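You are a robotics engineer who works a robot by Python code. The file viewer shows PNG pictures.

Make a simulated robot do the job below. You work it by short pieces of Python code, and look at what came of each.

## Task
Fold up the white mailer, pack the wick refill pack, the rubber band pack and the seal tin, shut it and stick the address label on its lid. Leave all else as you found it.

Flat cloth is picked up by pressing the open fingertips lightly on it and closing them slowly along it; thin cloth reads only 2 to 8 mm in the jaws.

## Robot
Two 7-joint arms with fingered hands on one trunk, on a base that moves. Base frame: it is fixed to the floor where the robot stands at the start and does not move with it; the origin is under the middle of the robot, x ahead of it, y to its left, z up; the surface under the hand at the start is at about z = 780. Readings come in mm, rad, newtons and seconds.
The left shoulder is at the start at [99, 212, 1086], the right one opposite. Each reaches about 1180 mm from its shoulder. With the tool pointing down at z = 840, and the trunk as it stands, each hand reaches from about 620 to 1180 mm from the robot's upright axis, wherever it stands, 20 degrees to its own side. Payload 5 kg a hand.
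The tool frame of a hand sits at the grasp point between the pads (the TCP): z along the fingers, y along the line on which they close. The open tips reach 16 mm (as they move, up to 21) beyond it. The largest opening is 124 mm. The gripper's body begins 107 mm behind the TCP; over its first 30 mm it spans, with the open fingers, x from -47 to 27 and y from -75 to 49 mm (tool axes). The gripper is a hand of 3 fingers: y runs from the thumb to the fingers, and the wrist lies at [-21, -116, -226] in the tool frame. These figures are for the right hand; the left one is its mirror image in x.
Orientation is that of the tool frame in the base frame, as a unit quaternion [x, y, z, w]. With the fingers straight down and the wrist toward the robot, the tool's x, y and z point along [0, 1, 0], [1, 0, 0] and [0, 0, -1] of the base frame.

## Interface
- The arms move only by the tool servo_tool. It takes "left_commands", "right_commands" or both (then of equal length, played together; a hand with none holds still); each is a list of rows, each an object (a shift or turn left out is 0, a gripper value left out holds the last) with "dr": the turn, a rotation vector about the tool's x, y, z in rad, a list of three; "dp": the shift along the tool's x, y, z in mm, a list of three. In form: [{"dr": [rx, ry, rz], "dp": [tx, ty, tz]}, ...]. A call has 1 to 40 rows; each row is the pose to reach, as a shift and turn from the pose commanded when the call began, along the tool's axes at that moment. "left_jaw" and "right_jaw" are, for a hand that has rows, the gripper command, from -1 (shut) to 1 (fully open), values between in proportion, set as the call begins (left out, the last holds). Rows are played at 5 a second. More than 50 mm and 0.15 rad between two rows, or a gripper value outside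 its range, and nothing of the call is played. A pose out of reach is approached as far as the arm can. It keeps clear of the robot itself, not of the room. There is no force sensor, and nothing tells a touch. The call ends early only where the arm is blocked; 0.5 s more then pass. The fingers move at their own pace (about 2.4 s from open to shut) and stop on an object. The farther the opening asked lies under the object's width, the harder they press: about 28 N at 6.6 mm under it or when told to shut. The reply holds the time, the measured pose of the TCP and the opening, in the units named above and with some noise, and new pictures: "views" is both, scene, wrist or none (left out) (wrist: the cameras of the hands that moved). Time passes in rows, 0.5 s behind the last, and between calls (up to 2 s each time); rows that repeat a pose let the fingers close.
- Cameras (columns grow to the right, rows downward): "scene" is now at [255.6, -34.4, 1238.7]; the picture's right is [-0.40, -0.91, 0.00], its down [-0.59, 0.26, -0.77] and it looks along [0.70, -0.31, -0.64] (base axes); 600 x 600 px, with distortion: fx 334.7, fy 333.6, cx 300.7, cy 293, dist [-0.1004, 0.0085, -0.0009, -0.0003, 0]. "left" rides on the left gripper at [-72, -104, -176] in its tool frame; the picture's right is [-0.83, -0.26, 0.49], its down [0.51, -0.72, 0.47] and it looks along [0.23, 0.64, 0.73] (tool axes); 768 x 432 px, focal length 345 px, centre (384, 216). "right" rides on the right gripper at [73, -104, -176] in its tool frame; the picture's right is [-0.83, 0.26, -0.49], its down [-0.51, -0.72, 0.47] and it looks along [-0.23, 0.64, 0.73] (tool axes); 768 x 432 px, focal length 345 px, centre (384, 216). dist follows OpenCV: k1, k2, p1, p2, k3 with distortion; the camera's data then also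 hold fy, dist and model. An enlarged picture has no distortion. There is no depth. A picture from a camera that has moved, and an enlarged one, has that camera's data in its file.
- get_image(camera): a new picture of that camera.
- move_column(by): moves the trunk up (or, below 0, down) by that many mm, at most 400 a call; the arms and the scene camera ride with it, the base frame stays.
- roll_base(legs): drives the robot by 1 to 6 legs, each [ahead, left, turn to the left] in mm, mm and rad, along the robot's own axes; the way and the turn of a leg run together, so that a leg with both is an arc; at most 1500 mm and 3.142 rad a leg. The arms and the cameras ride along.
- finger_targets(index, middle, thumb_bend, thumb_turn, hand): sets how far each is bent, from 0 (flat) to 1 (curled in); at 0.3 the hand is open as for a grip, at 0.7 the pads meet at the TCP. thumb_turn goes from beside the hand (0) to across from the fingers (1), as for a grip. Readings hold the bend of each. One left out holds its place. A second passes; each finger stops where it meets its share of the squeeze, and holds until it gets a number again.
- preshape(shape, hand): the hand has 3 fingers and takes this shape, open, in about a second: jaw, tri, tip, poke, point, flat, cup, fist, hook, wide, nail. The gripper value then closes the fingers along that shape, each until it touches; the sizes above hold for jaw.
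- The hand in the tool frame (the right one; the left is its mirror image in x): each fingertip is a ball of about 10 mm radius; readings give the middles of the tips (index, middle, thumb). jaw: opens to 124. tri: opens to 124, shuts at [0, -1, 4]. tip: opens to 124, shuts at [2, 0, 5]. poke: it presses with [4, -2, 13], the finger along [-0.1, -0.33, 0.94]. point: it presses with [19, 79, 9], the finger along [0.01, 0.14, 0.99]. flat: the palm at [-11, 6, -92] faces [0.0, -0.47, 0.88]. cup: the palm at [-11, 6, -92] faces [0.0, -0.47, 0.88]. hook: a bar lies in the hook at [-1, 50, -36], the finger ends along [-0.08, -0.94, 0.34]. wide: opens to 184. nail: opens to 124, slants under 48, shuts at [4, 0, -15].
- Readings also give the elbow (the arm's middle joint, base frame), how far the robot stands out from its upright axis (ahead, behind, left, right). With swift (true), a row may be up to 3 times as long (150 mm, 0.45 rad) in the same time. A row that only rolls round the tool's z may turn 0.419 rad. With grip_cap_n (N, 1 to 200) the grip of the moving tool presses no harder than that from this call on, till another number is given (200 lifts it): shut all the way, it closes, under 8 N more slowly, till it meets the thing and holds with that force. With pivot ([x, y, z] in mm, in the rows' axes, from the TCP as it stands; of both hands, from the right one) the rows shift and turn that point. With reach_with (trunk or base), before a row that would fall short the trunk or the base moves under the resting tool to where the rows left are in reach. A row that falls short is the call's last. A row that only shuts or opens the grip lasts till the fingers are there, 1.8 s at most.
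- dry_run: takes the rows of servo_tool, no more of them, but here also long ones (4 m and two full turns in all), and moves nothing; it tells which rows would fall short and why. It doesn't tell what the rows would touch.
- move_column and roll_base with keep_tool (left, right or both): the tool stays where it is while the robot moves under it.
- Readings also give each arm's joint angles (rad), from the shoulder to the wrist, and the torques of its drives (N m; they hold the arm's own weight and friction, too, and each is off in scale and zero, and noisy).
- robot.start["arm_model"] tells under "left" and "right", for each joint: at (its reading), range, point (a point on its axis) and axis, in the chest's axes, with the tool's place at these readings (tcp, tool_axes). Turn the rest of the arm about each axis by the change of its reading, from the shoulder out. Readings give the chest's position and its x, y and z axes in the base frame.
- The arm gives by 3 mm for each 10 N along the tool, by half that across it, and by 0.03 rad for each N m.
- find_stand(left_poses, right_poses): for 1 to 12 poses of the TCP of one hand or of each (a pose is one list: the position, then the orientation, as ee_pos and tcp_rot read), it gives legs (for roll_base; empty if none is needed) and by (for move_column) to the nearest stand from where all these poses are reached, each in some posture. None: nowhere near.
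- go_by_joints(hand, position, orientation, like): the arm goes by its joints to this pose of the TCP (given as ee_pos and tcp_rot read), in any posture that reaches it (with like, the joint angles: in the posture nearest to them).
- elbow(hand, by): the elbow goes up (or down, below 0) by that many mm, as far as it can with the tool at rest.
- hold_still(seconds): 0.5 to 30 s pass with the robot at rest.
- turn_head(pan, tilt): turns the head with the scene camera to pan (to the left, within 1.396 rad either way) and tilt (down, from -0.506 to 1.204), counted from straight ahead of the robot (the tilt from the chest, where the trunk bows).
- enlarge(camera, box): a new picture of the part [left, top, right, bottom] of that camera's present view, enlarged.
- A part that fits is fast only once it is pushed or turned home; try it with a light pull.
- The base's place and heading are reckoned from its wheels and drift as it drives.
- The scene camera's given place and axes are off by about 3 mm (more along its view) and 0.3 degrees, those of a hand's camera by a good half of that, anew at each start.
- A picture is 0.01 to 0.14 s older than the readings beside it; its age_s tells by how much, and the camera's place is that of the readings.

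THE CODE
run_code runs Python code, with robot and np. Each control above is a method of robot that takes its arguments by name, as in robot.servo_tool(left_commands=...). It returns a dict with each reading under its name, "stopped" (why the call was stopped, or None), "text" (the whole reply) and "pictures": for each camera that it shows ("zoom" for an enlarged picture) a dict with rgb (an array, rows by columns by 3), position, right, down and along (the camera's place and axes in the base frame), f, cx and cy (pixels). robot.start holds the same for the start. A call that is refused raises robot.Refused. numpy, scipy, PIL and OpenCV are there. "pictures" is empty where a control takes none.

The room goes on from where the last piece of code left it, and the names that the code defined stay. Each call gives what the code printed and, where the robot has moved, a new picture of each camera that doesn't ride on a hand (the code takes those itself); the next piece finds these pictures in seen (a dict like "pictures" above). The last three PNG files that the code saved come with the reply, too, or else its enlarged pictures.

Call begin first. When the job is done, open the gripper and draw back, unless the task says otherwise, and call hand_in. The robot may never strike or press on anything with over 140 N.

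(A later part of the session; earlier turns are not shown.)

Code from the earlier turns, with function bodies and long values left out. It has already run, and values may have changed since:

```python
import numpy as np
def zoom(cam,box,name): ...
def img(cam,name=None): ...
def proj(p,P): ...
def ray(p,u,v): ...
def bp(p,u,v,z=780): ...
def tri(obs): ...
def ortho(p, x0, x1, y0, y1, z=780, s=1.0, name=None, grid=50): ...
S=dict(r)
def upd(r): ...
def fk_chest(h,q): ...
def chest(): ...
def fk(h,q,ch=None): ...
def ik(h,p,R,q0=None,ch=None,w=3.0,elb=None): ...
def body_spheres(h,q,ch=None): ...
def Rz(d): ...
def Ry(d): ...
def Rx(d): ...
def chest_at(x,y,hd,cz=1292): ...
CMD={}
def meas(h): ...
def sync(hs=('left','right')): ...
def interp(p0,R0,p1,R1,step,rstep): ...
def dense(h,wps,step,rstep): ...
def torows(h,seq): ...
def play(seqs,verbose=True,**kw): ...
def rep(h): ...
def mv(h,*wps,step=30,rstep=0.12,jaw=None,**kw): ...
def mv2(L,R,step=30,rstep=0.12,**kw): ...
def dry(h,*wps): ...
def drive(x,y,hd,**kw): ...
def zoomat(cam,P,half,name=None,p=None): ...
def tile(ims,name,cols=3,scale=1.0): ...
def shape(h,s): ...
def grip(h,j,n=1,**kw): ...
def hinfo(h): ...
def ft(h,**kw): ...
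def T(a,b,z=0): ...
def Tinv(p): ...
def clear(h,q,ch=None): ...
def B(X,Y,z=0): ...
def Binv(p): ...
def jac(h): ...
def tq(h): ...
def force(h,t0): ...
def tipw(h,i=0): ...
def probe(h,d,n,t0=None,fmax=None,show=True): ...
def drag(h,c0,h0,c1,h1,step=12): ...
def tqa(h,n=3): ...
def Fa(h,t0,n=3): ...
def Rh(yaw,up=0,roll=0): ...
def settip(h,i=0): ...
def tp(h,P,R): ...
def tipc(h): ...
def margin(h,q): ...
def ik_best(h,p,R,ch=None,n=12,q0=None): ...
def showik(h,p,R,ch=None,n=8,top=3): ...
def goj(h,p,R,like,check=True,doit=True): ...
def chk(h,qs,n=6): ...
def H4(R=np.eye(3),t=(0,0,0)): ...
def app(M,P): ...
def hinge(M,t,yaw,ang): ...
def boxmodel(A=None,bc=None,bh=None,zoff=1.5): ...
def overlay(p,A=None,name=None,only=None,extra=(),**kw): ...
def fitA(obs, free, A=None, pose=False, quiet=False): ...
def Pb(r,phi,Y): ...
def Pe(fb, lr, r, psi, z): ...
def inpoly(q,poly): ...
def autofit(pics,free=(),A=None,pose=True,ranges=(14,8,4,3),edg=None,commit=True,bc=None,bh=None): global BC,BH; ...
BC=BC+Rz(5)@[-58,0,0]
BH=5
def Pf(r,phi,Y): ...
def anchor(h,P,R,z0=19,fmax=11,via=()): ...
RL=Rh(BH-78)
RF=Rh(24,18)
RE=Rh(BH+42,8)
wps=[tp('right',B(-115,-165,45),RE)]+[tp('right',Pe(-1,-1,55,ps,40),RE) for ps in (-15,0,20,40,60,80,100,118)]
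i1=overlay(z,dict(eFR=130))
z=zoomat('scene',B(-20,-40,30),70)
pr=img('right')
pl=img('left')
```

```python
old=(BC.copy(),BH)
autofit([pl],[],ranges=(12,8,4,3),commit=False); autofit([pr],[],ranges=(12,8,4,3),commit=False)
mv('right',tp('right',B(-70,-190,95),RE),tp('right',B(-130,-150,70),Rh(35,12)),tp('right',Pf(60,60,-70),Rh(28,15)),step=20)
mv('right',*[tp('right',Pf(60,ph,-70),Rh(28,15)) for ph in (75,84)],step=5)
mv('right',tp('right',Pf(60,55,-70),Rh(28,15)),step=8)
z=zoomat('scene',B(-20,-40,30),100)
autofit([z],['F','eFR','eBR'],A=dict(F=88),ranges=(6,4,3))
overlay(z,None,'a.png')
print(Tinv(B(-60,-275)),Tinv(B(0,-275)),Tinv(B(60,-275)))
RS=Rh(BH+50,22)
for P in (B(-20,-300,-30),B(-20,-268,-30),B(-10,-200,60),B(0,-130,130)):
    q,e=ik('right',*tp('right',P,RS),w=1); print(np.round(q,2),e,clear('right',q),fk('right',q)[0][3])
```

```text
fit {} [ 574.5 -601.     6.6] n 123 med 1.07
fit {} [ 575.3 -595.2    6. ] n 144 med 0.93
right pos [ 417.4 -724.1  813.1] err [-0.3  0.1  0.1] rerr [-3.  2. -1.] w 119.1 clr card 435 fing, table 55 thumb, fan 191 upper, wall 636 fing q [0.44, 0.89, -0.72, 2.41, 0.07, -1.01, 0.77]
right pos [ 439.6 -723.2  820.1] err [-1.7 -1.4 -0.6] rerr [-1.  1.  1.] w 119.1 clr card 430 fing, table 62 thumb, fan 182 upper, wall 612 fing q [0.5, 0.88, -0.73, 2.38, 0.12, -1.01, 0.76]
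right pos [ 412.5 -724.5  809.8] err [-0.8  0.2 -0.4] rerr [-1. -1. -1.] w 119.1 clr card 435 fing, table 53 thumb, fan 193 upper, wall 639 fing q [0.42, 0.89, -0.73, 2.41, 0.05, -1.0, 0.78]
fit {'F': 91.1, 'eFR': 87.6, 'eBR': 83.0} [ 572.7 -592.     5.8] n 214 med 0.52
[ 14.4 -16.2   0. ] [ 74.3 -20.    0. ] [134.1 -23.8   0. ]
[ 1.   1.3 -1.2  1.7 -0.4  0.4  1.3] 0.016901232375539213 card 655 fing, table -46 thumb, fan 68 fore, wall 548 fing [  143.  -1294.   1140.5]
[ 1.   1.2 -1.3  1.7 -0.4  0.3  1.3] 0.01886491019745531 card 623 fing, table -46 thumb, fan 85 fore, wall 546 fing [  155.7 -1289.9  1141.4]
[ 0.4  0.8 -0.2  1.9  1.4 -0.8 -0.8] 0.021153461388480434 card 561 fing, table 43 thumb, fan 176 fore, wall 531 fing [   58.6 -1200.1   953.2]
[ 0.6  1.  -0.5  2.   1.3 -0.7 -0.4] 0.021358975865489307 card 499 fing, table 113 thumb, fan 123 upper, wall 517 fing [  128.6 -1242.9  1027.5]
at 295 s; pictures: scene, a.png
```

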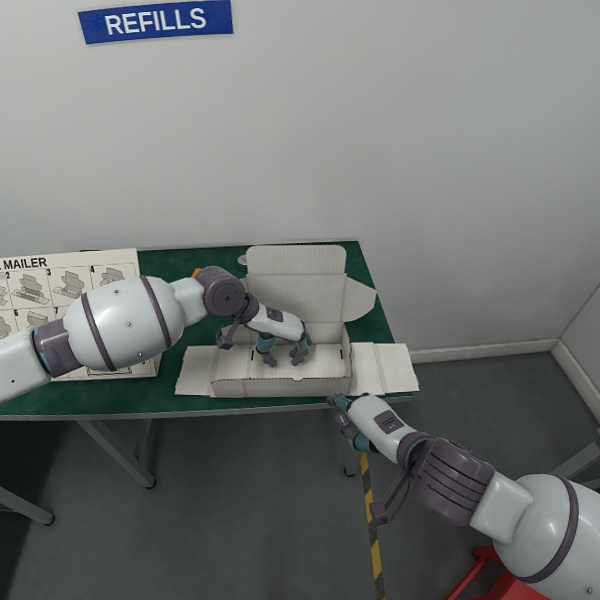

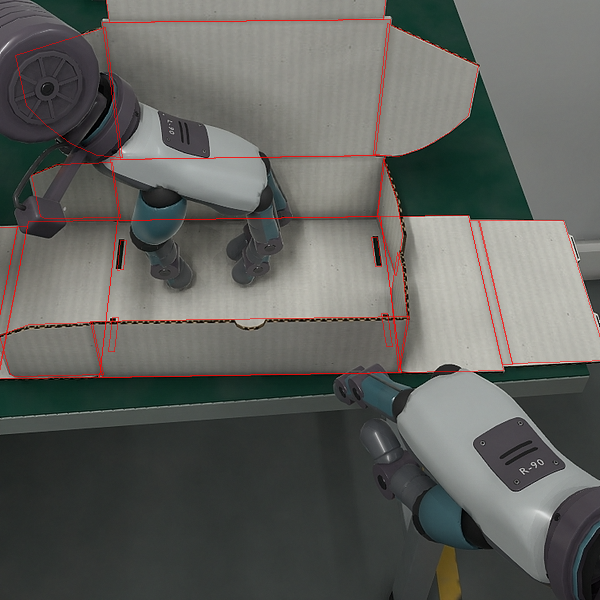

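```python
SOFF=np.array([3,-4,0.])
def szoom(P,half):
    z=zoomat('scene',P,half); z['position']=z['position']+SOFF; return z
BC=BC+SOFF
mv('left',CMD['left'][0]+[0,0,25],step=10)
t0L=anchor('left',B(5,52,0),Rh(BH-70),fmax=13)
mv('right',tp('right',B(-130,-200,80),Rh(BH+40,15)),tp('right',B(-20,-310,60),RS),step=25); print(S['right_elbow'])
z=szoom(B(20,-80,80),90); pr=img('right')
autofit([z,pr],['Bk','lid','dR','eBR','eFR','F'],ranges=(6,4,3))
overlay(z,None,'a.png'); overlay(pr,None,'b.png')
```

```text
left pos [ 586.3 -559.6  816.5] err [0.7 0.9 0. ] rerr [-6. -3.  3.] w 31.1 clr card 119 fore, table 75 thumb, fan 761 fing, wall 437 wrist q [1.38, 0.72, -1.3, 1.73, 1.41, -0.92, -0.48]
anchor left [-0.8  1.7 15.4] card 123 fore, table 57 thumb, fan 781 fing, wall 454 palm
right pos [ 563.3 -977.   810.7] err [0.4 0.1 0.2] rerr [ 7. -2. -1.] w 119.1 clr card 677 fing, table 43 thumb, fan 55 fore, wall 546 fing q [0.66, 1.32, -0.73, 1.78, 2.34, -0.46, -1.35]
[103.3, -1308.9, 1150.7]
fit {'Bk': 88.8, 'lid': -1.3, 'dR': 16.5, 'eBR': 83.5, 'eFR': 88.2, 'F': 91.1} [ 575.6 -596.2    5.8] n 323 med 0.49
at 303 s; pictures: scene, a.png, b.png
```

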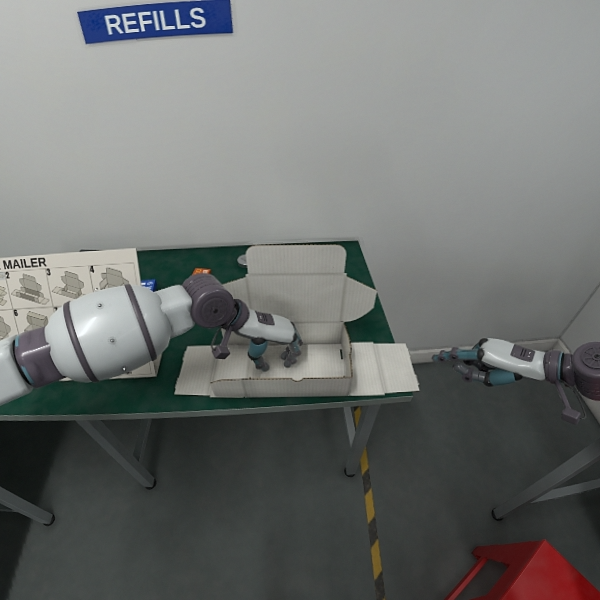

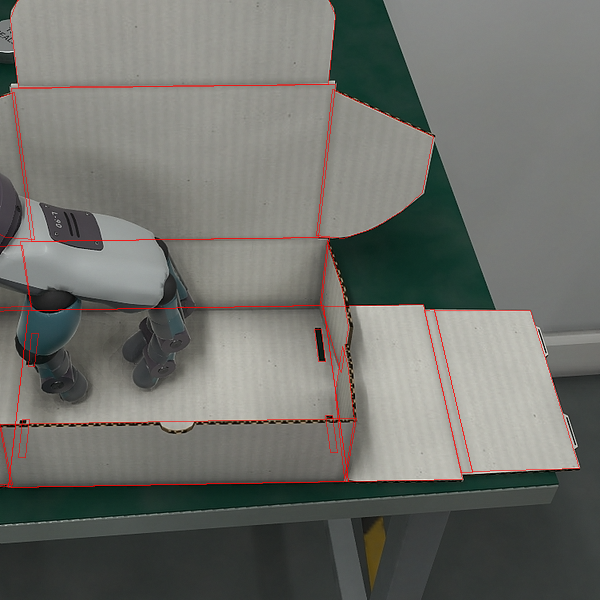

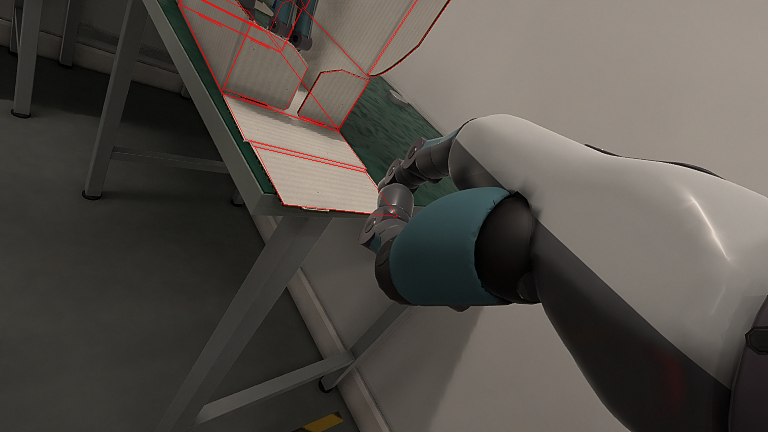

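```python
RK=Rh(BH+35,15)
mv('right',tp('right',B(-10,-220,150),RK),tp('right',B(35,-158,168),RK),step=25)
mv('right',tp('right',B(88,-160,168),RK),step=6)
mv('right',tp('right',B(20,-175,160),RK),step=10)
z=szoom(B(20,-60,110),100); pr=img('right')
autofit([z,pr],['Bk','lid','dR','eBR','dL'],A=dict(Bk=84,dR=12),ranges=(14,8,5,3))
overlay(z,None,'a.png'); overlay(pr,None,'b.png')
P,_=boxmodel(); print(np.array([Binv(p) for p in P['dR']]))
```

```text
right pos [ 582.9 -815.1  927.3] err [ 0.5 -1.3 -0.2] rerr [-1. -4.  3.] w 119.1 clr card 523 fing, table 170 thumb, fan 78 upper, wall 489 fing q [1.07, 1.18, -0.92, 2.15, 0.92, -0.68, 0.36]
right pos [ 635.1 -811.6  926.3] err [-0.2 -1.2 -1.2] rerr [ 1. -4.  3.] w 119.1 clr card 522 fing, table 166 thumb, fan 75 upper, wall 437 fing q [1.13, 1.1, -0.94, 2.02, 1.0, -0.7, 0.25]
right pos [ 569.7 -832.8  919.6] err [ 0.5 -0.5  0.1] rerr [ 1. -4.  3.] w 119.1 clr card 541 fing, table 160 thumb, fan 85 upper, wall 506 fing q [1.01, 1.24, -0.91, 2.16, 0.92, -0.63, 0.35]
fit {'Bk': 78.3, 'lid': -3.2, 'dR': 13.5, 'eBR': 83.8, 'dL': -9.0} [ 575.1 -596.7    6.1] n 459 med 0.55
[[  91.8 -103.    79.4]
 [  88.  -122.4   83.5]
 [  87.4 -141.9   99.2]
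 [  88.9 -158.4  120.5]
 [  91.6 -170.1  141.5]
 [ 104.5 -170.1  189.9]
 [ 126.5 -103.   209.9]]
at 310 s; pictures: scene, a.png, b.png
```

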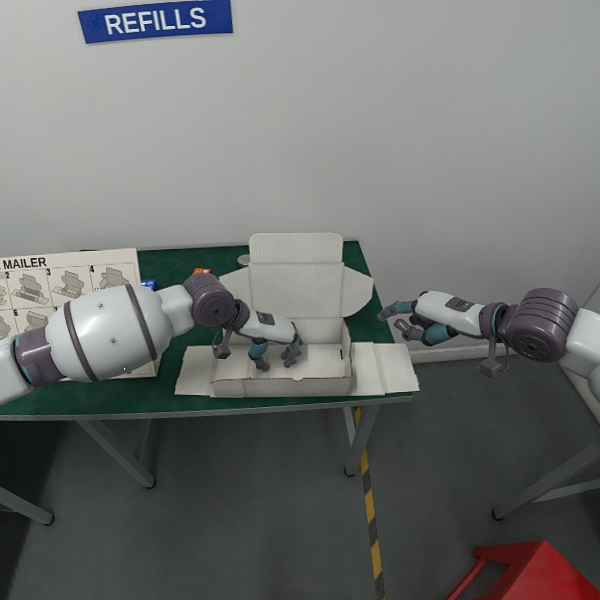

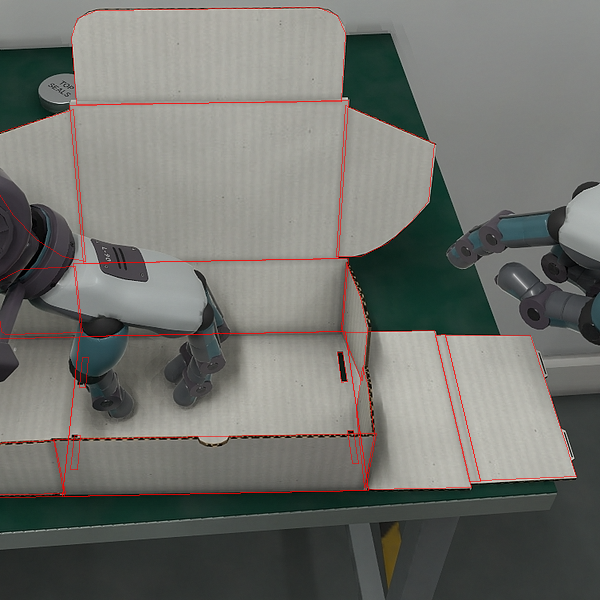

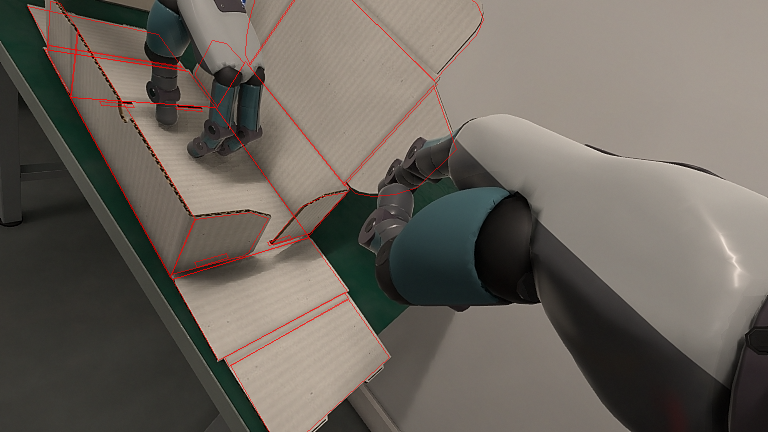

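```python
RB=Rh(BH+108,3)
wps=[tp('right',B(30,-235,110),Rh(BH+60,10)),tp('right',B(150,-225,70),Rh(BH+85,5)),tp('right',B(135,-140,55),RB),tp('right',B(120,-85,55),RB)]
dry('right',*wps)
for w in wps:
    q,e=ik('right',*w,w=1); print(clear('right',q))
mv('right',*wps,step=22)
mv('right',tp('right',B(91,-85,55),RB),step=4)
z=szoom(B(20,-60,110),100)
autofit([z],['Bk','lid','dR','eBR'],A=dict(Bk=86),ranges=(14,8,5,3))
P,_=boxmodel(); print(np.array([Binv(p) for p in P['dR']])[:,0])
overlay(z,None,'a.png')
```

```text
every row is in reach
right fingertips at the last pose, as now bent (base frame): [[705.0, -669.0, 834.0], [771.0, -738.0, 899.0], [717.0, -708.0, 865.0]]
card 594 fing, table 123 thumb, fan 80 upper, wall 473 fing
card 583 fing, table 95 thumb, fan 195 upper, wall 311 wrist
card 487 fing, table 85 thumb, fan 303 upper, wall 245 fore
card 431 fing, table 85 thumb, fan 304 upper, wall 257 fore
right pos [ 752.3 -730.6  830.8] err [-0.9  0.8  0.2] rerr [-3. -4. -0.] w 119.1 clr card 432 fing, table 85 thumb, fan 287 upper, wall 257 fore q [1.51, 0.46, -1.13, 0.92, 1.81, -1.48, -1.58]
right pos [ 724.4 -733.9  830.7] err [0.1 0.6 0.1] rerr [ 1. -3. -2.] w 119.1 clr card 427 fing, table 85 thumb, fan 253 upper, wall 286 fore q [1.47, 0.52, -1.12, 1.06, 1.8, -1.45, -1.52]
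fit {'Bk': 87.7, 'lid': -2.6, 'dR': 13.5, 'eBR': 83.4} [ 575.8 -596.4    5.9] n 228 med 0.47
[78.8 74.4 71.  68.9 67.9 72.1 90.3]
at 316 s; pictures: scene, a.png
```

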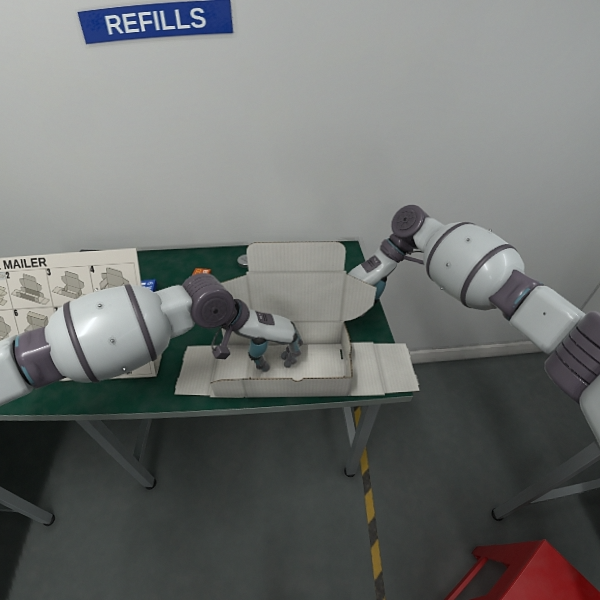

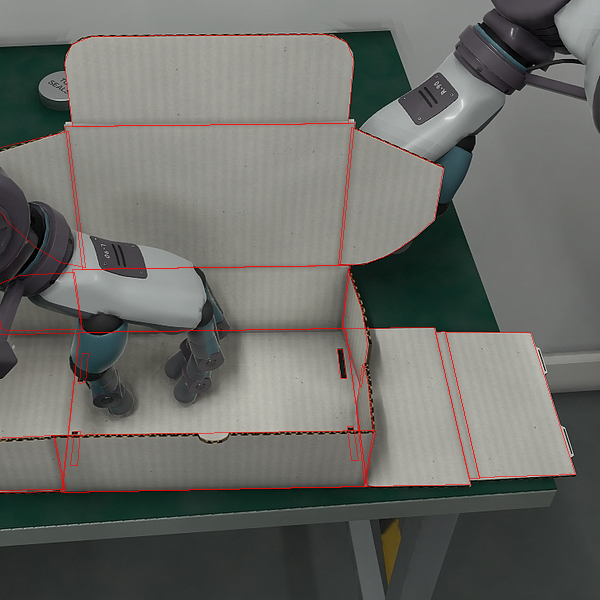

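```python
mv('right',tp('right',B(115,-85,55),RB),step=8)
mv('right',tp('right',B(135,-140,55),RB),tp('right',B(145,-235,70),Rh(BH+80,10)),tp('right',B(60,-305,50),RS),step=22)
mv('right',tp('right',B(38,-305,-28),RS),step=15); print(S['right_elbow'])
pr=img('right'); i0=overlay(pr,extra=[T(a_,-4,0) for a_ in (0,50,100,150,200)])
mv('right',tp('right',B(38,-269,-28),RS),step=8); print(Tinv(tipw('right')))
mv('right',tp('right',B(38,-269,16),RS),step=6); print(Tinv(tipw('right')))
z=szoom(B(20,-160,40),80); pr=img('right')
overlay(z,None,'a.png'); tile([i0,overlay(pr)],'b.png',2)
```

```text
right pos [ 749.  -732.   829.1] err [ 0.4  0.1 -1.5] rerr [ 1. -3. -0.] w 119.1 clr card 431 fing, table 83 thumb, fan 282 upper, wall 262 fore q [1.49, 0.47, -1.11, 0.94, 1.8, -1.48, -1.58]
right pos [ 643.  -964.1  799. ] err [ 0.5  0.1 -1.5] rerr [-2.  1. -1.] w 119.1 clr card 670 fing, table 32 thumb, fan 73 fore, wall 465 fing q [0.84, 1.14, -0.78, 1.59, 2.14, -0.58, -1.21]
right pos [ 619.8 -966.   722.1] err [-0.8  0.5 -0.4] rerr [-2.  1. -1.] w 119.1 clr card 665 fing, table -45 thumb, fan 85 fore, wall 489 fing q [0.74, 1.08, -0.76, 1.52, 2.22, -0.56, -1.39]
[142.0, -1259.3, 1058.0]
right pos [ 616.9 -930.4  722.1] err [ 0.   0.3 -0.4] rerr [-1. -1. -1.] w 119.1 clr card 630 fing, table -46 thumb, fan 102 fore, wall 487 fing q [0.76, 1.07, -0.8, 1.57, 2.14, -0.5, -1.3]
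[115.5 -21.4 -29.5]
right pos [ 615.2 -931.5  764.7] err [-1.7 -0.8 -1.8] rerr [-1.  0.  1.] w 119.1 clr card 633 fing, table -2 thumb, fan 91 fore, wall 487 fing q [0.8, 1.13, -0.82, 1.65, 2.12, -0.48, -1.21]
[113.4 -23.7  13.3]
at 327 s; pictures: scene, a.png, b.png
```

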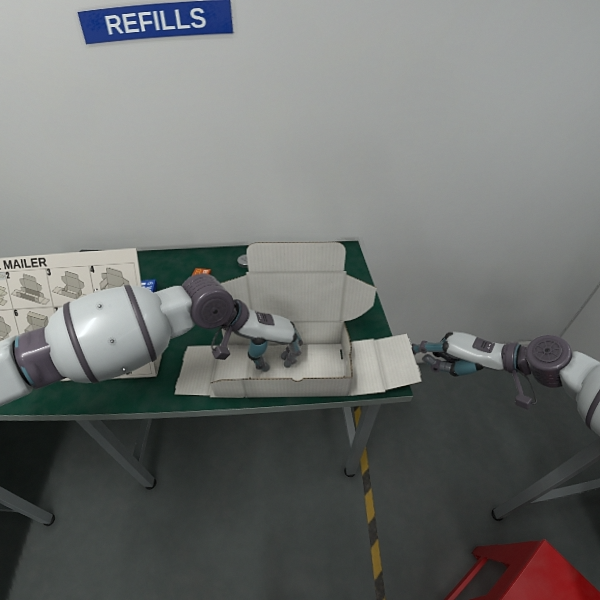

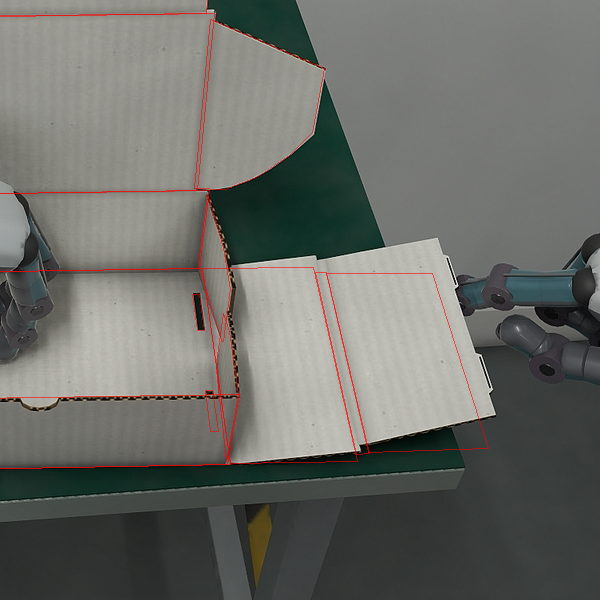

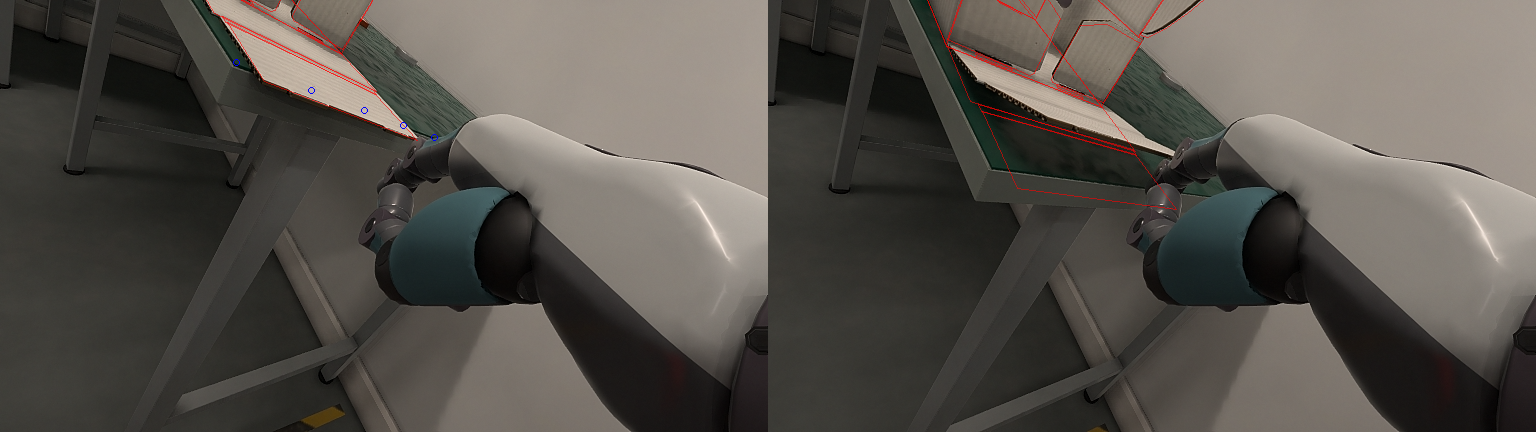

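```python
def Ps(lr,r,phi,X): return B(X,lr*(115+r*np.cos(np.radians(phi))),1.5+r*np.sin(np.radians(phi)))
RS2=Rh(BH+55,18)
mv('right',tp('right',Ps(-1,140,15,30),RS),tp('right',Ps(-1,115,28,15),RS),tp('right',Ps(-1,92,42,0),RS2),step=7)
z=szoom(B(20,-130,60),80); pr=img('right'); i0=overlay(z); i1=overlay(pr)
mv('right',tp('right',Ps(-1,78,58,-5),RS2),tp('right',Ps(-1,68,70,-5),RS2),tp('right',Ps(-1,65,78,-5),RS2),step=5); print(Binv(tipw('right')))
z=szoom(B(20,-130,60),80); pr=img('right')
tile([i0,overlay(z,dict(sR=90))],'a.png',2); tile([i1,overlay(pr,dict(sR=90))],'b.png',2)
```

```text
right pos [ 575.1 -854.3  816.4] err [-0.6 -1.4 -2.3] rerr [ 0. -3. -2.] w 0.0 clr card 550 fing, table 54 thumb, fan 82 upper, wall 510 fing q [0.99, 1.18, -1.02, 1.87, 1.78, -0.46, -0.78]
right pos [ 564.6 -801.6  820.4] err [-0.5 -2.7 -0.3] rerr [ 3. -4. -2.] w 119.0 clr card 496 fing, table 57 thumb, fan 79 upper, wall 512 fing q [1.04, 1.13, -1.09, 1.93, 1.52, -0.43, -0.52]
[  -4.8 -133.3   63.9]
at 333 s; pictures: scene, a.png, b.png
```

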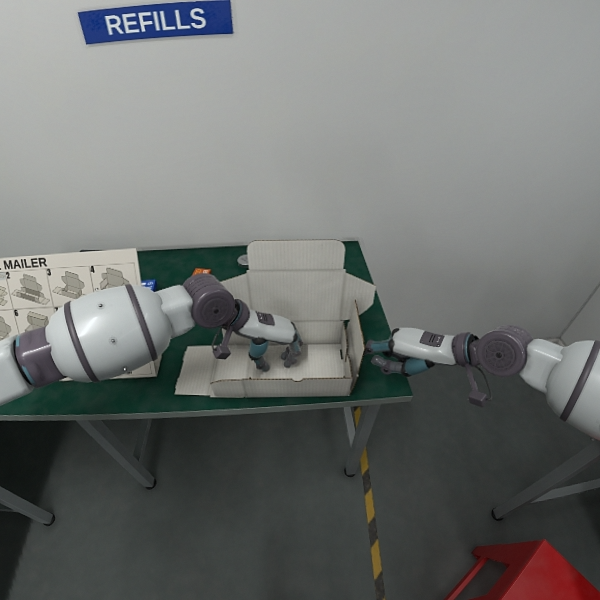

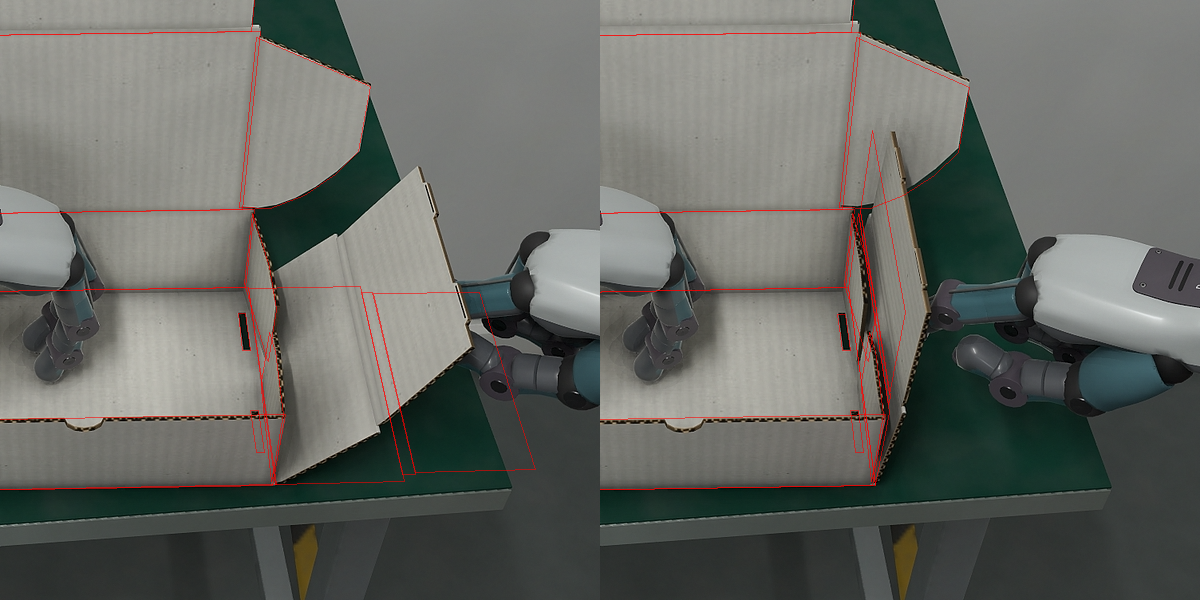

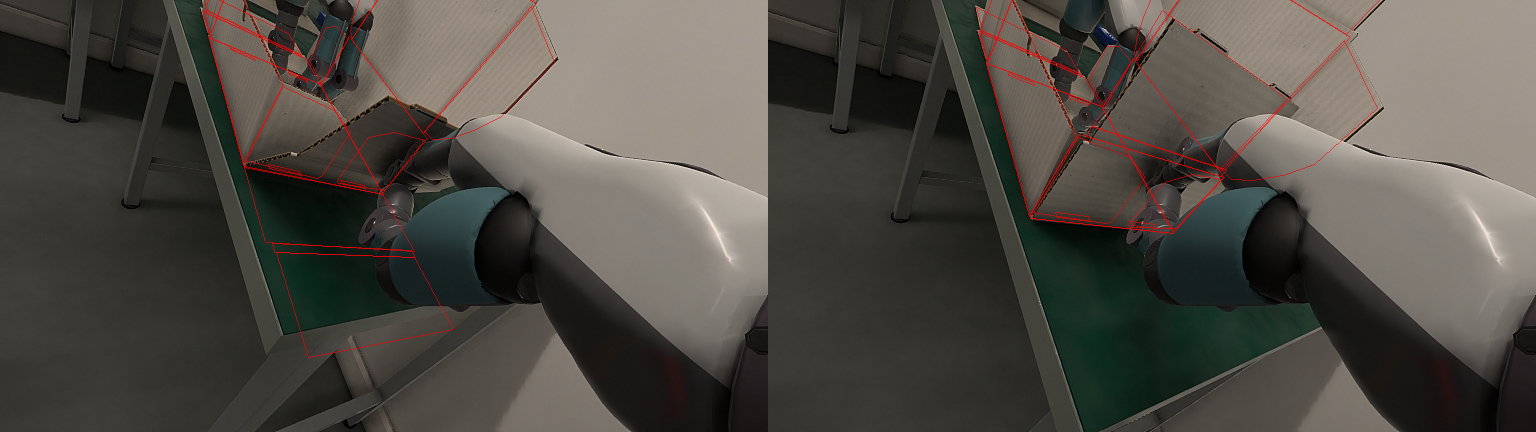

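```python
def Pr(lr,r,th,X,z0=80,y0=113): return B(X,lr*(y0-r*np.sin(np.radians(th))),z0+r*np.cos(np.radians(th)))
wps=[tp('right',B(-5,-126,95),RS2),tp('right',Pr(-1,55,-10,-5),Rh(BH+60,12)),tp('right',Pr(-1,56,10,-5),Rh(BH+64,6)),tp('right',Pr(-1,57,30,-5),Rh(BH+68,0)),tp('right',Pr(-1,58,55,-5),Rh(BH+70,-8)),tp('right',Pr(-1,59,78,-5),Rh(BH+70,-15))]
dry('right',*wps)
mv('right',*wps,step=6,rstep=0.05); print(Binv(tipw('right')))
z=szoom(B(0,-90,60),65); pr=img('right'); pl=img('left')
A_=dict(sR=90,tR=45,iR=45)
overlay(z,A_,'a.png'); tile([overlay(pl,A_),overlay(pr,A_)],'b.png',2)
```

```text
every row is in reach
right fingertips at the last pose, as now bent (base frame): [[577.0, -654.0, 872.0], [593.0, -725.0, 961.0], [565.0, -681.0, 914.0]]
right pos [ 575.5 -730.4  892.5] err [-1.6 -0.7  0.4] rerr [ 3. -1. -3.] w 0.0 clr card 385 fing, table 139 fing, fan 141 upper, wall 474 palm q [1.46, 0.82, -1.23, 1.87, 1.34, -1.26, -0.27]
[ -5.1 -54.1  93.4]
at 339 s; pictures: scene, a.png, b.png
```

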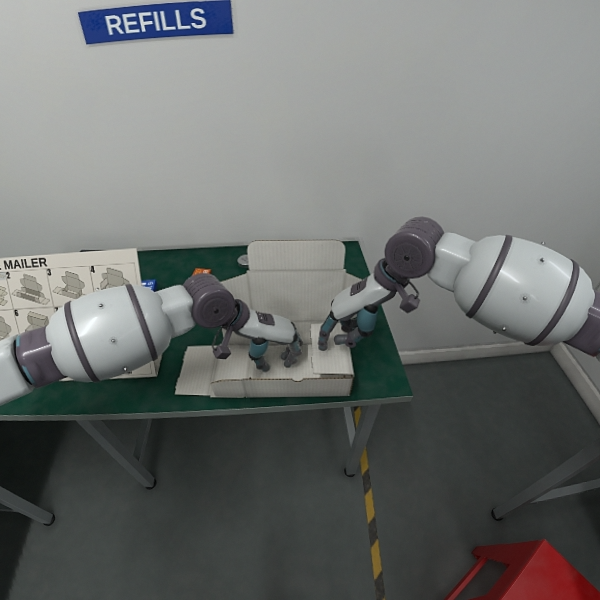

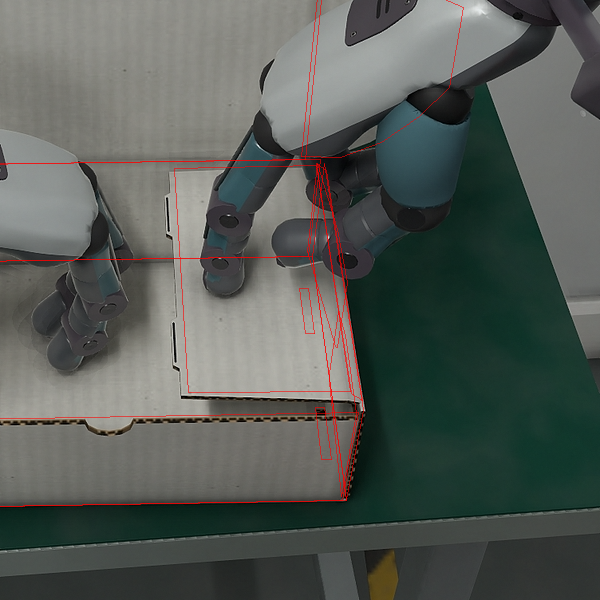

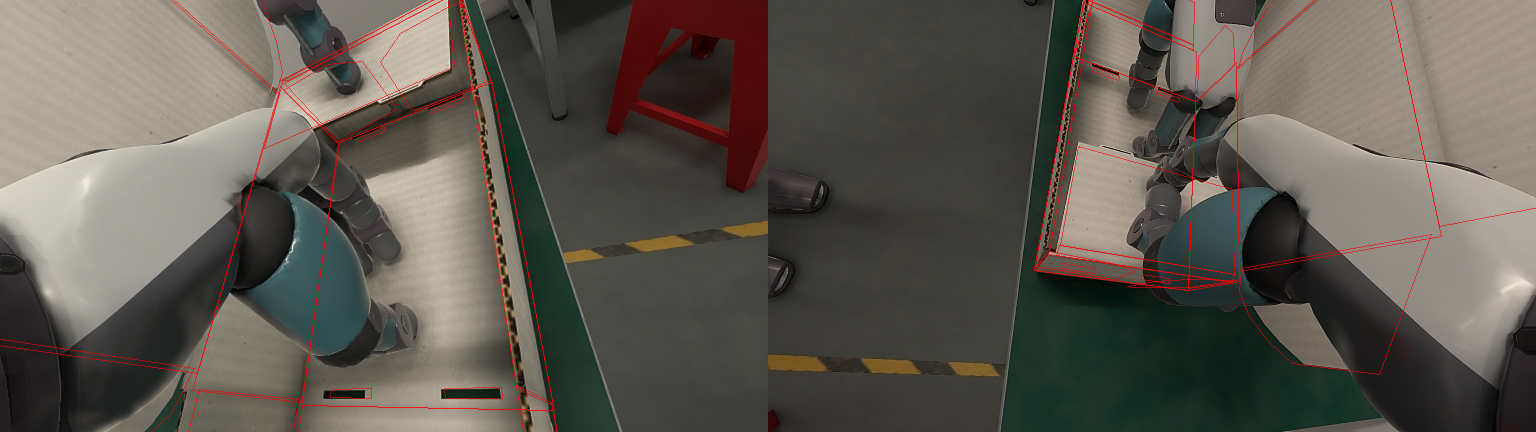

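```python
mv('right',CMD['right'][0]+Rz(BH)@[0,2,2],verbose=False)
shape('right','jaw'); upd(robot.hold_still(seconds=1.0)); hinfo('right')
print([Binv(tipw('right',i)) for i in range(3)])
z=szoom(B(0,-90,60),65); overlay(z,A_,'a.png')
```

```text
jaw 118.4 [0.3, 0.28, 0.33, 0.97] [[8.3, 70.4, 4.1], [-16.4, 75.4, 4.0], [-0.2, -73.8, 1.8]]
[array([  2.3, -64. ,  93.1]), array([ 27.2, -67.9,  92. ]), array([ -37.6, -197.3,  131.9])]
at 342 s; pictures: scene, a.png
```

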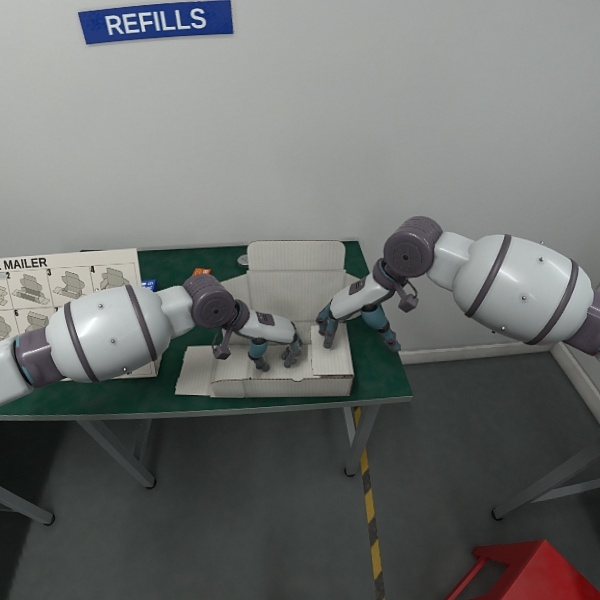

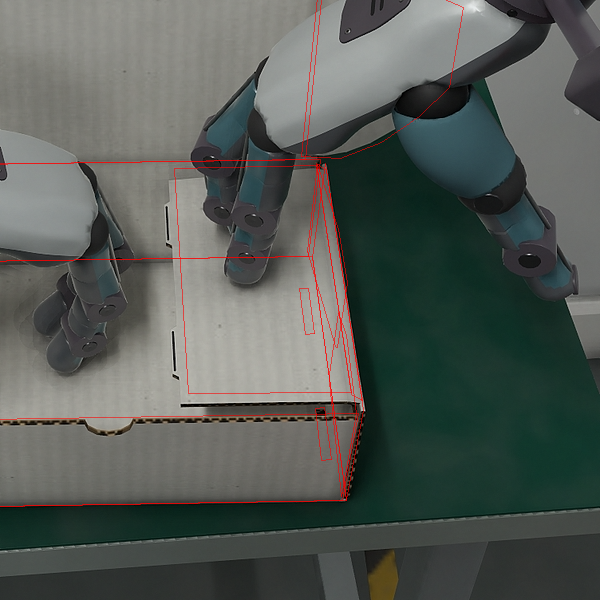

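```python
def jw(w): return float(np.interp(w,[0,5.2,17.7,32,61,93.4,124],[-1,-0.9,-0.7,-0.5,0,0.5,1]))
def fpose(h,P,R,w):
    sx=1 if h=='right' else -1
    return (np.array(P,float)-R@np.array([-4*sx,w/2+10,4.6]),R)
def tipsB(h): return np.array([Binv(tipw(h,i)) for i in range(3)])
ws=np.linspace(118,52,6)[1:]
for k,w in enumerate(ws):
    s=(k+1)/5
    R=Rh(BH+70+18*s,-15+25*s); Pf_=B(14*(1-s)+0*s,-66+9*s,92-2*s)
    mv('right',fpose('right',Pf_,R,w),jaw=jw(w),step=12,rstep=0.06,verbose=False,grip_cap_n=15)
    print(round(w),S['right_gripper_width'],tipsB('right').ravel())
rep('right')
z=szoom(B(0,-90,60),65); overlay(z,A_,'a.png')
```

```text
105 109.6 [  -1.6  -64.4   91.3   23.5  -68.    92.7  -28.6 -182.3  115. ]
92 77.8 [  -5.2  -65.6   90.6   17.9  -68.6   93.   -17.3 -153.   100.4]
78 66.2 [  -6.7  -67.2   89.4   17.4  -67.    91.5  -12.2 -148.4   89.8]
65 57.6 [ -10.5  -61.7   90.7   13.   -61.1   90.4  -10.6 -134.5   85.2]
52 48.1 [ -13.7  -64.    90.1   10.8  -62.    90.7   -7.3 -125.1   80.9]
right pos [ 580.3 -692.2  868.8] err [ 0.2 -2.7  0.5] rerr [-0. -6. -2.] w 48.1 clr card 375 fing, table 116 thumb, fan 127 upper, wall 465 wrist q [1.3, 0.83, -1.11, 1.74, 1.75, -1.01, -0.93]
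at 348 s; pictures: scene, a.png
```

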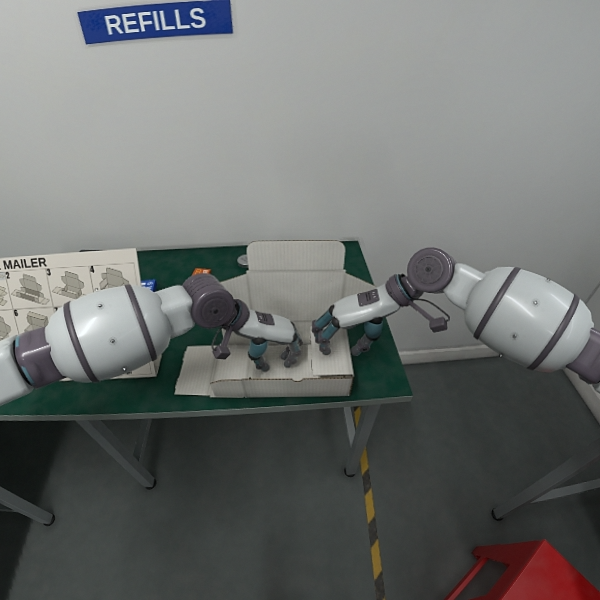

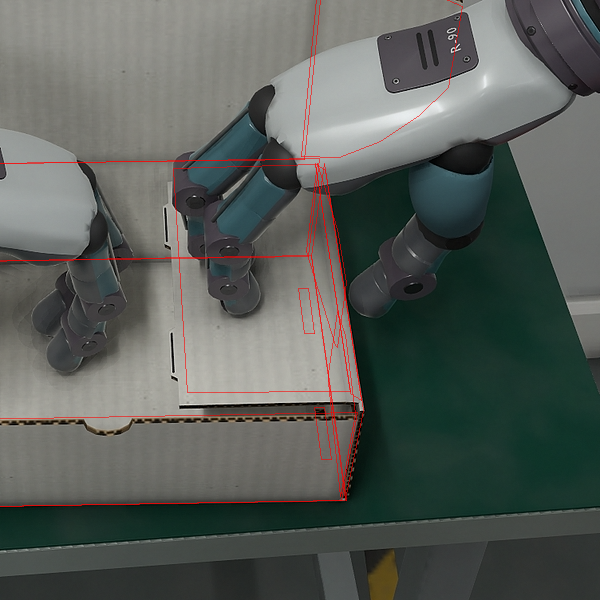

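```python
def mvB(h,d,**kw): return mv(h,CMD[h][0]+Rz(BH)@np.array(d,float),**kw)
mvB('right',[0,-4,-3],step=4,verbose=False); print(tipsB('right').ravel())
mvB('right',[0,0,-15],step=4,verbose=False); print(tipsB('right').ravel())
mvB('right',[0,0,-15],step=4); print(tipsB('right').ravel())
z=szoom(B(0,-90,50),65); pl=img('left'); A_=dict(sR=90,tR=68,iR=68)
overlay(z,A_,'a.png'); overlay(pl,A_,'b.png')
```

```text
[ -13.5  -58.8   86.    10.5  -59.4   86.1   -7.9 -132.    73.7]
[ -12.4  -59.9   71.7   11.7  -63.4   71.    -6.8 -133.1   59.3]
right pos [ 579.5 -694.7  836.1] err [-1.  -1.2  0.8] rerr [ 2. -4. -0.] w 52.2 clr card 375 fing, table 83 thumb, fan 130 upper, wall 465 wrist q [1.25, 0.82, -1.11, 1.71, 1.74, -0.99, -0.98]
[ -14.   -60.7   57.7   11.   -61.9   58.9   -8.4 -133.9   45.3]
at 351 s; pictures: scene, a.png, b.png
```

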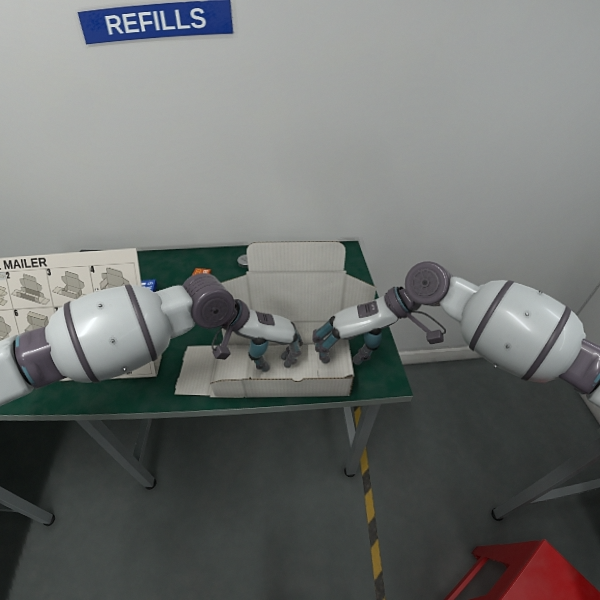

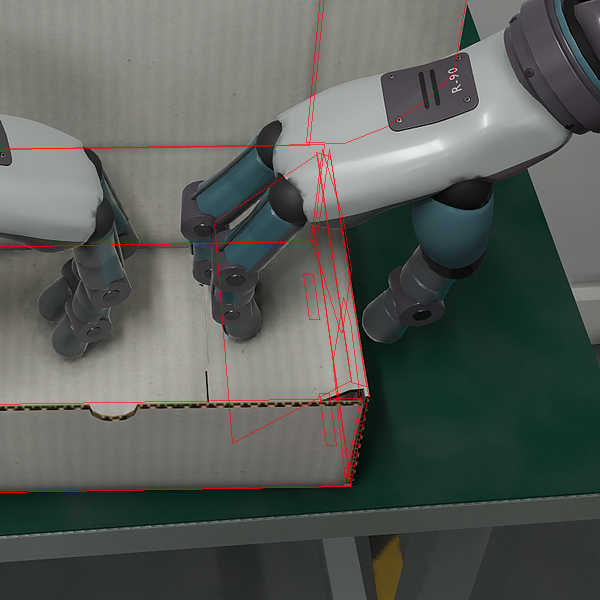

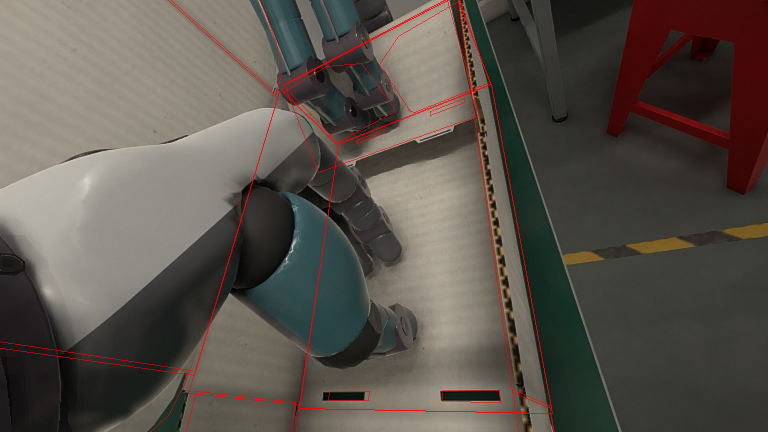

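```python
for w,fy,fz,up in [(46,-63,48,9),(38,-70,41,8),(30,-78,35,6),(22,-86,31,4)]:
    mv('right',fpose('right',B(0,fy,fz),Rh(BH+89,up),w),jaw=jw(w),step=4,rstep=0.03,verbose=False)
    print(w,S['right_gripper_width'],tipsB('right').ravel())
rep('right')
z=szoom(B(0,-90,40),55); pl=img('left'); A_=dict(sR=90,tR=85,iR=85)
overlay(z,A_,'a.png'); zl=zoomat('left',B(0,-100,20),130,'b.png')
```

```text
46 46.0 [ -12.4  -64.9   50.7   10.3  -64.    50.4   -5.2 -125.9   42.1]
38 42.2 [ -13.5  -67.2   42.9   11.   -66.9   44.1   -5.7 -123.8   37.2]
30 37.3 [ -12.7  -76.2   34.9   11.2  -74.6   36.    -5.7 -128.    32. ]
22 26.3 [ -13.   -83.3   34.    11.   -82.7   34.5   -6.2 -123.5   33.8]
right pos [ 581.5 -702.7  816.9] err [-0.9  0.7  2.8] rerr [ 6. -3.  7.] w 26.3 clr card 373 fing, table 70 thumb, fan 138 upper, wall 459 wrist q [1.28, 0.8, -1.15, 1.69, 1.66, -1.04, -0.95]
at 355 s; pictures: scene, a.png, b.png
```

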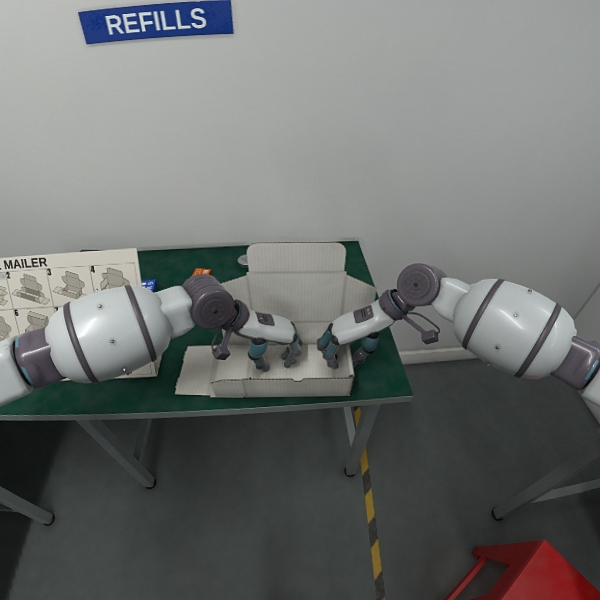

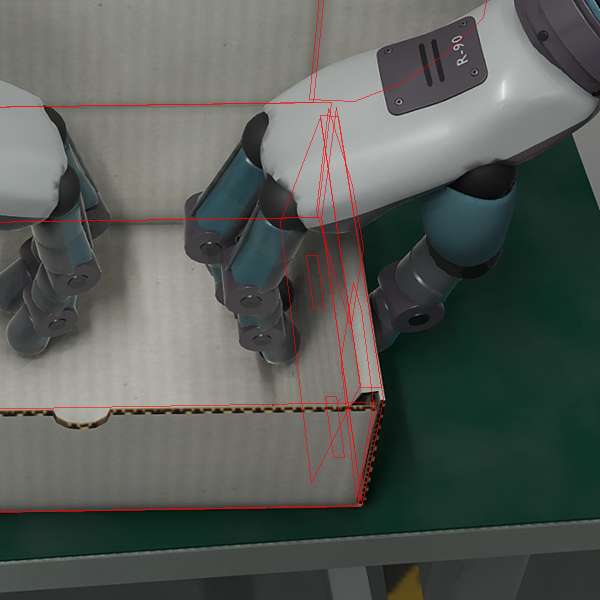

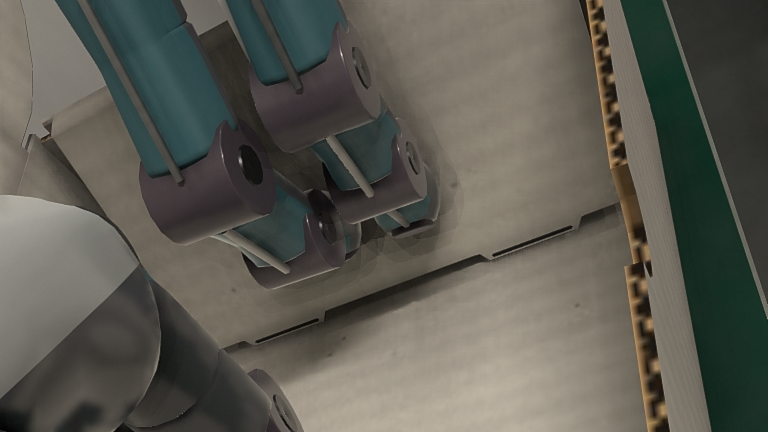

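```python
mv('right',(B(-4,-110,36),Rh(BH+90,2)),jaw=jw(12),step=2,rstep=0.02,verbose=False); print(S['right_gripper_width'],tipsB('right').ravel())
grip('right',-1,4); print(S['right_gripper_width'],tipsB('right').ravel()); rep('right')
z=szoom(B(0,-90,40),55); A_=dict(sR=90,tR=90,iR=90)
overlay(z,A_,'a.png'); zl=zoomat('left',B(0,-100,20),130,'b.png')
```

```text
26.4 [ -14.3  -85.    32.7   10.9  -84.1   32.2   -5.6 -124.1   32.8]
26.4 [ -14.3  -85.    32.6   10.9  -84.1   32.2   -5.6 -124.1   32.8]
right pos [ 581.8 -704.1  815.6] err [-1.3  2.1 -0.4] rerr [ 1.  0. -3.] w 26.4 clr card 370 fing, table 71 thumb, fan 141 upper, wall 459 wrist q [1.3, 0.79, -1.17, 1.69, 1.64, -1.06, -0.92]
at 357 s; pictures: scene, a.png, b.png
```

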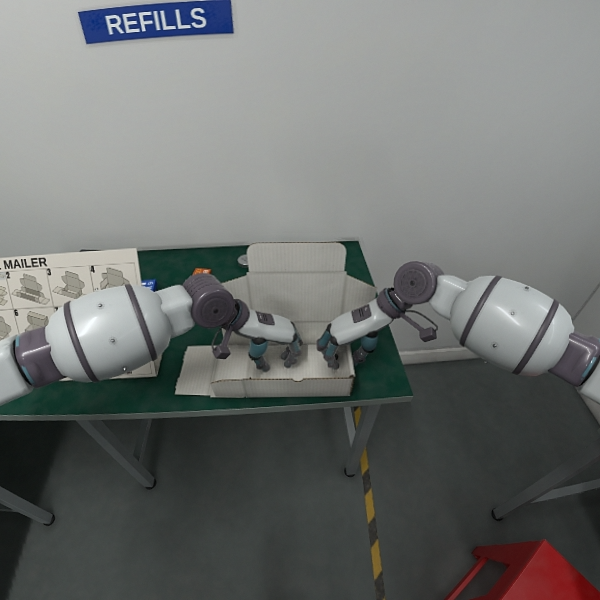

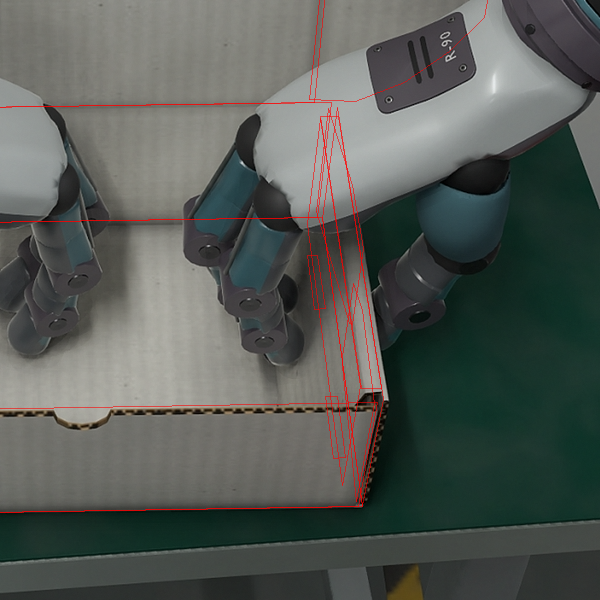

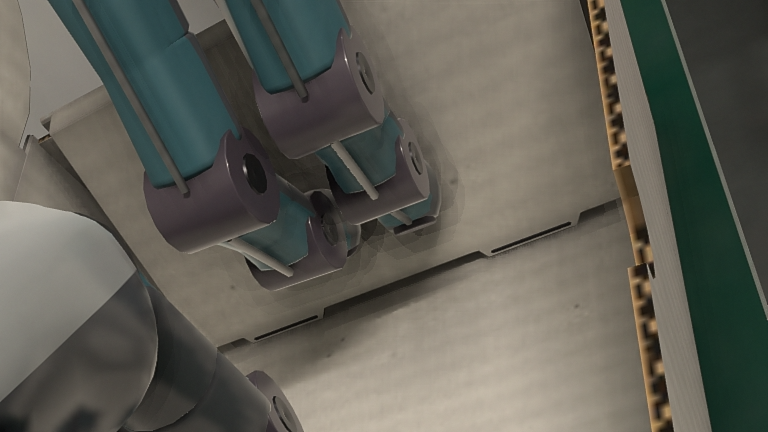

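```python
grip('right',-1,5,grip_cap_n=200); print(S['right_gripper_width'],tipsB('right').ravel()); rep('right')
zl=zoomat('left',B(0,-100,20),130,'b.png')
z=szoom(B(-40,-105,60),30); overlay(z,A_,'a.png')
```

```text
23.9 [ -12.6  -87.    32.2   11.8  -88.2   31.7   -4.5 -123.4   33.5]
right pos [ 582.6 -705.1  815.4] err [-0.5  1.1 -0.6] rerr [ 1.  0. -3.] w 23.9 clr card 371 fing, table 71 thumb, fan 141 upper, wall 458 wrist q [1.3, 0.79, -1.17, 1.69, 1.64, -1.06, -0.92]
at 360 s; pictures: scene, b.png, a.png
```

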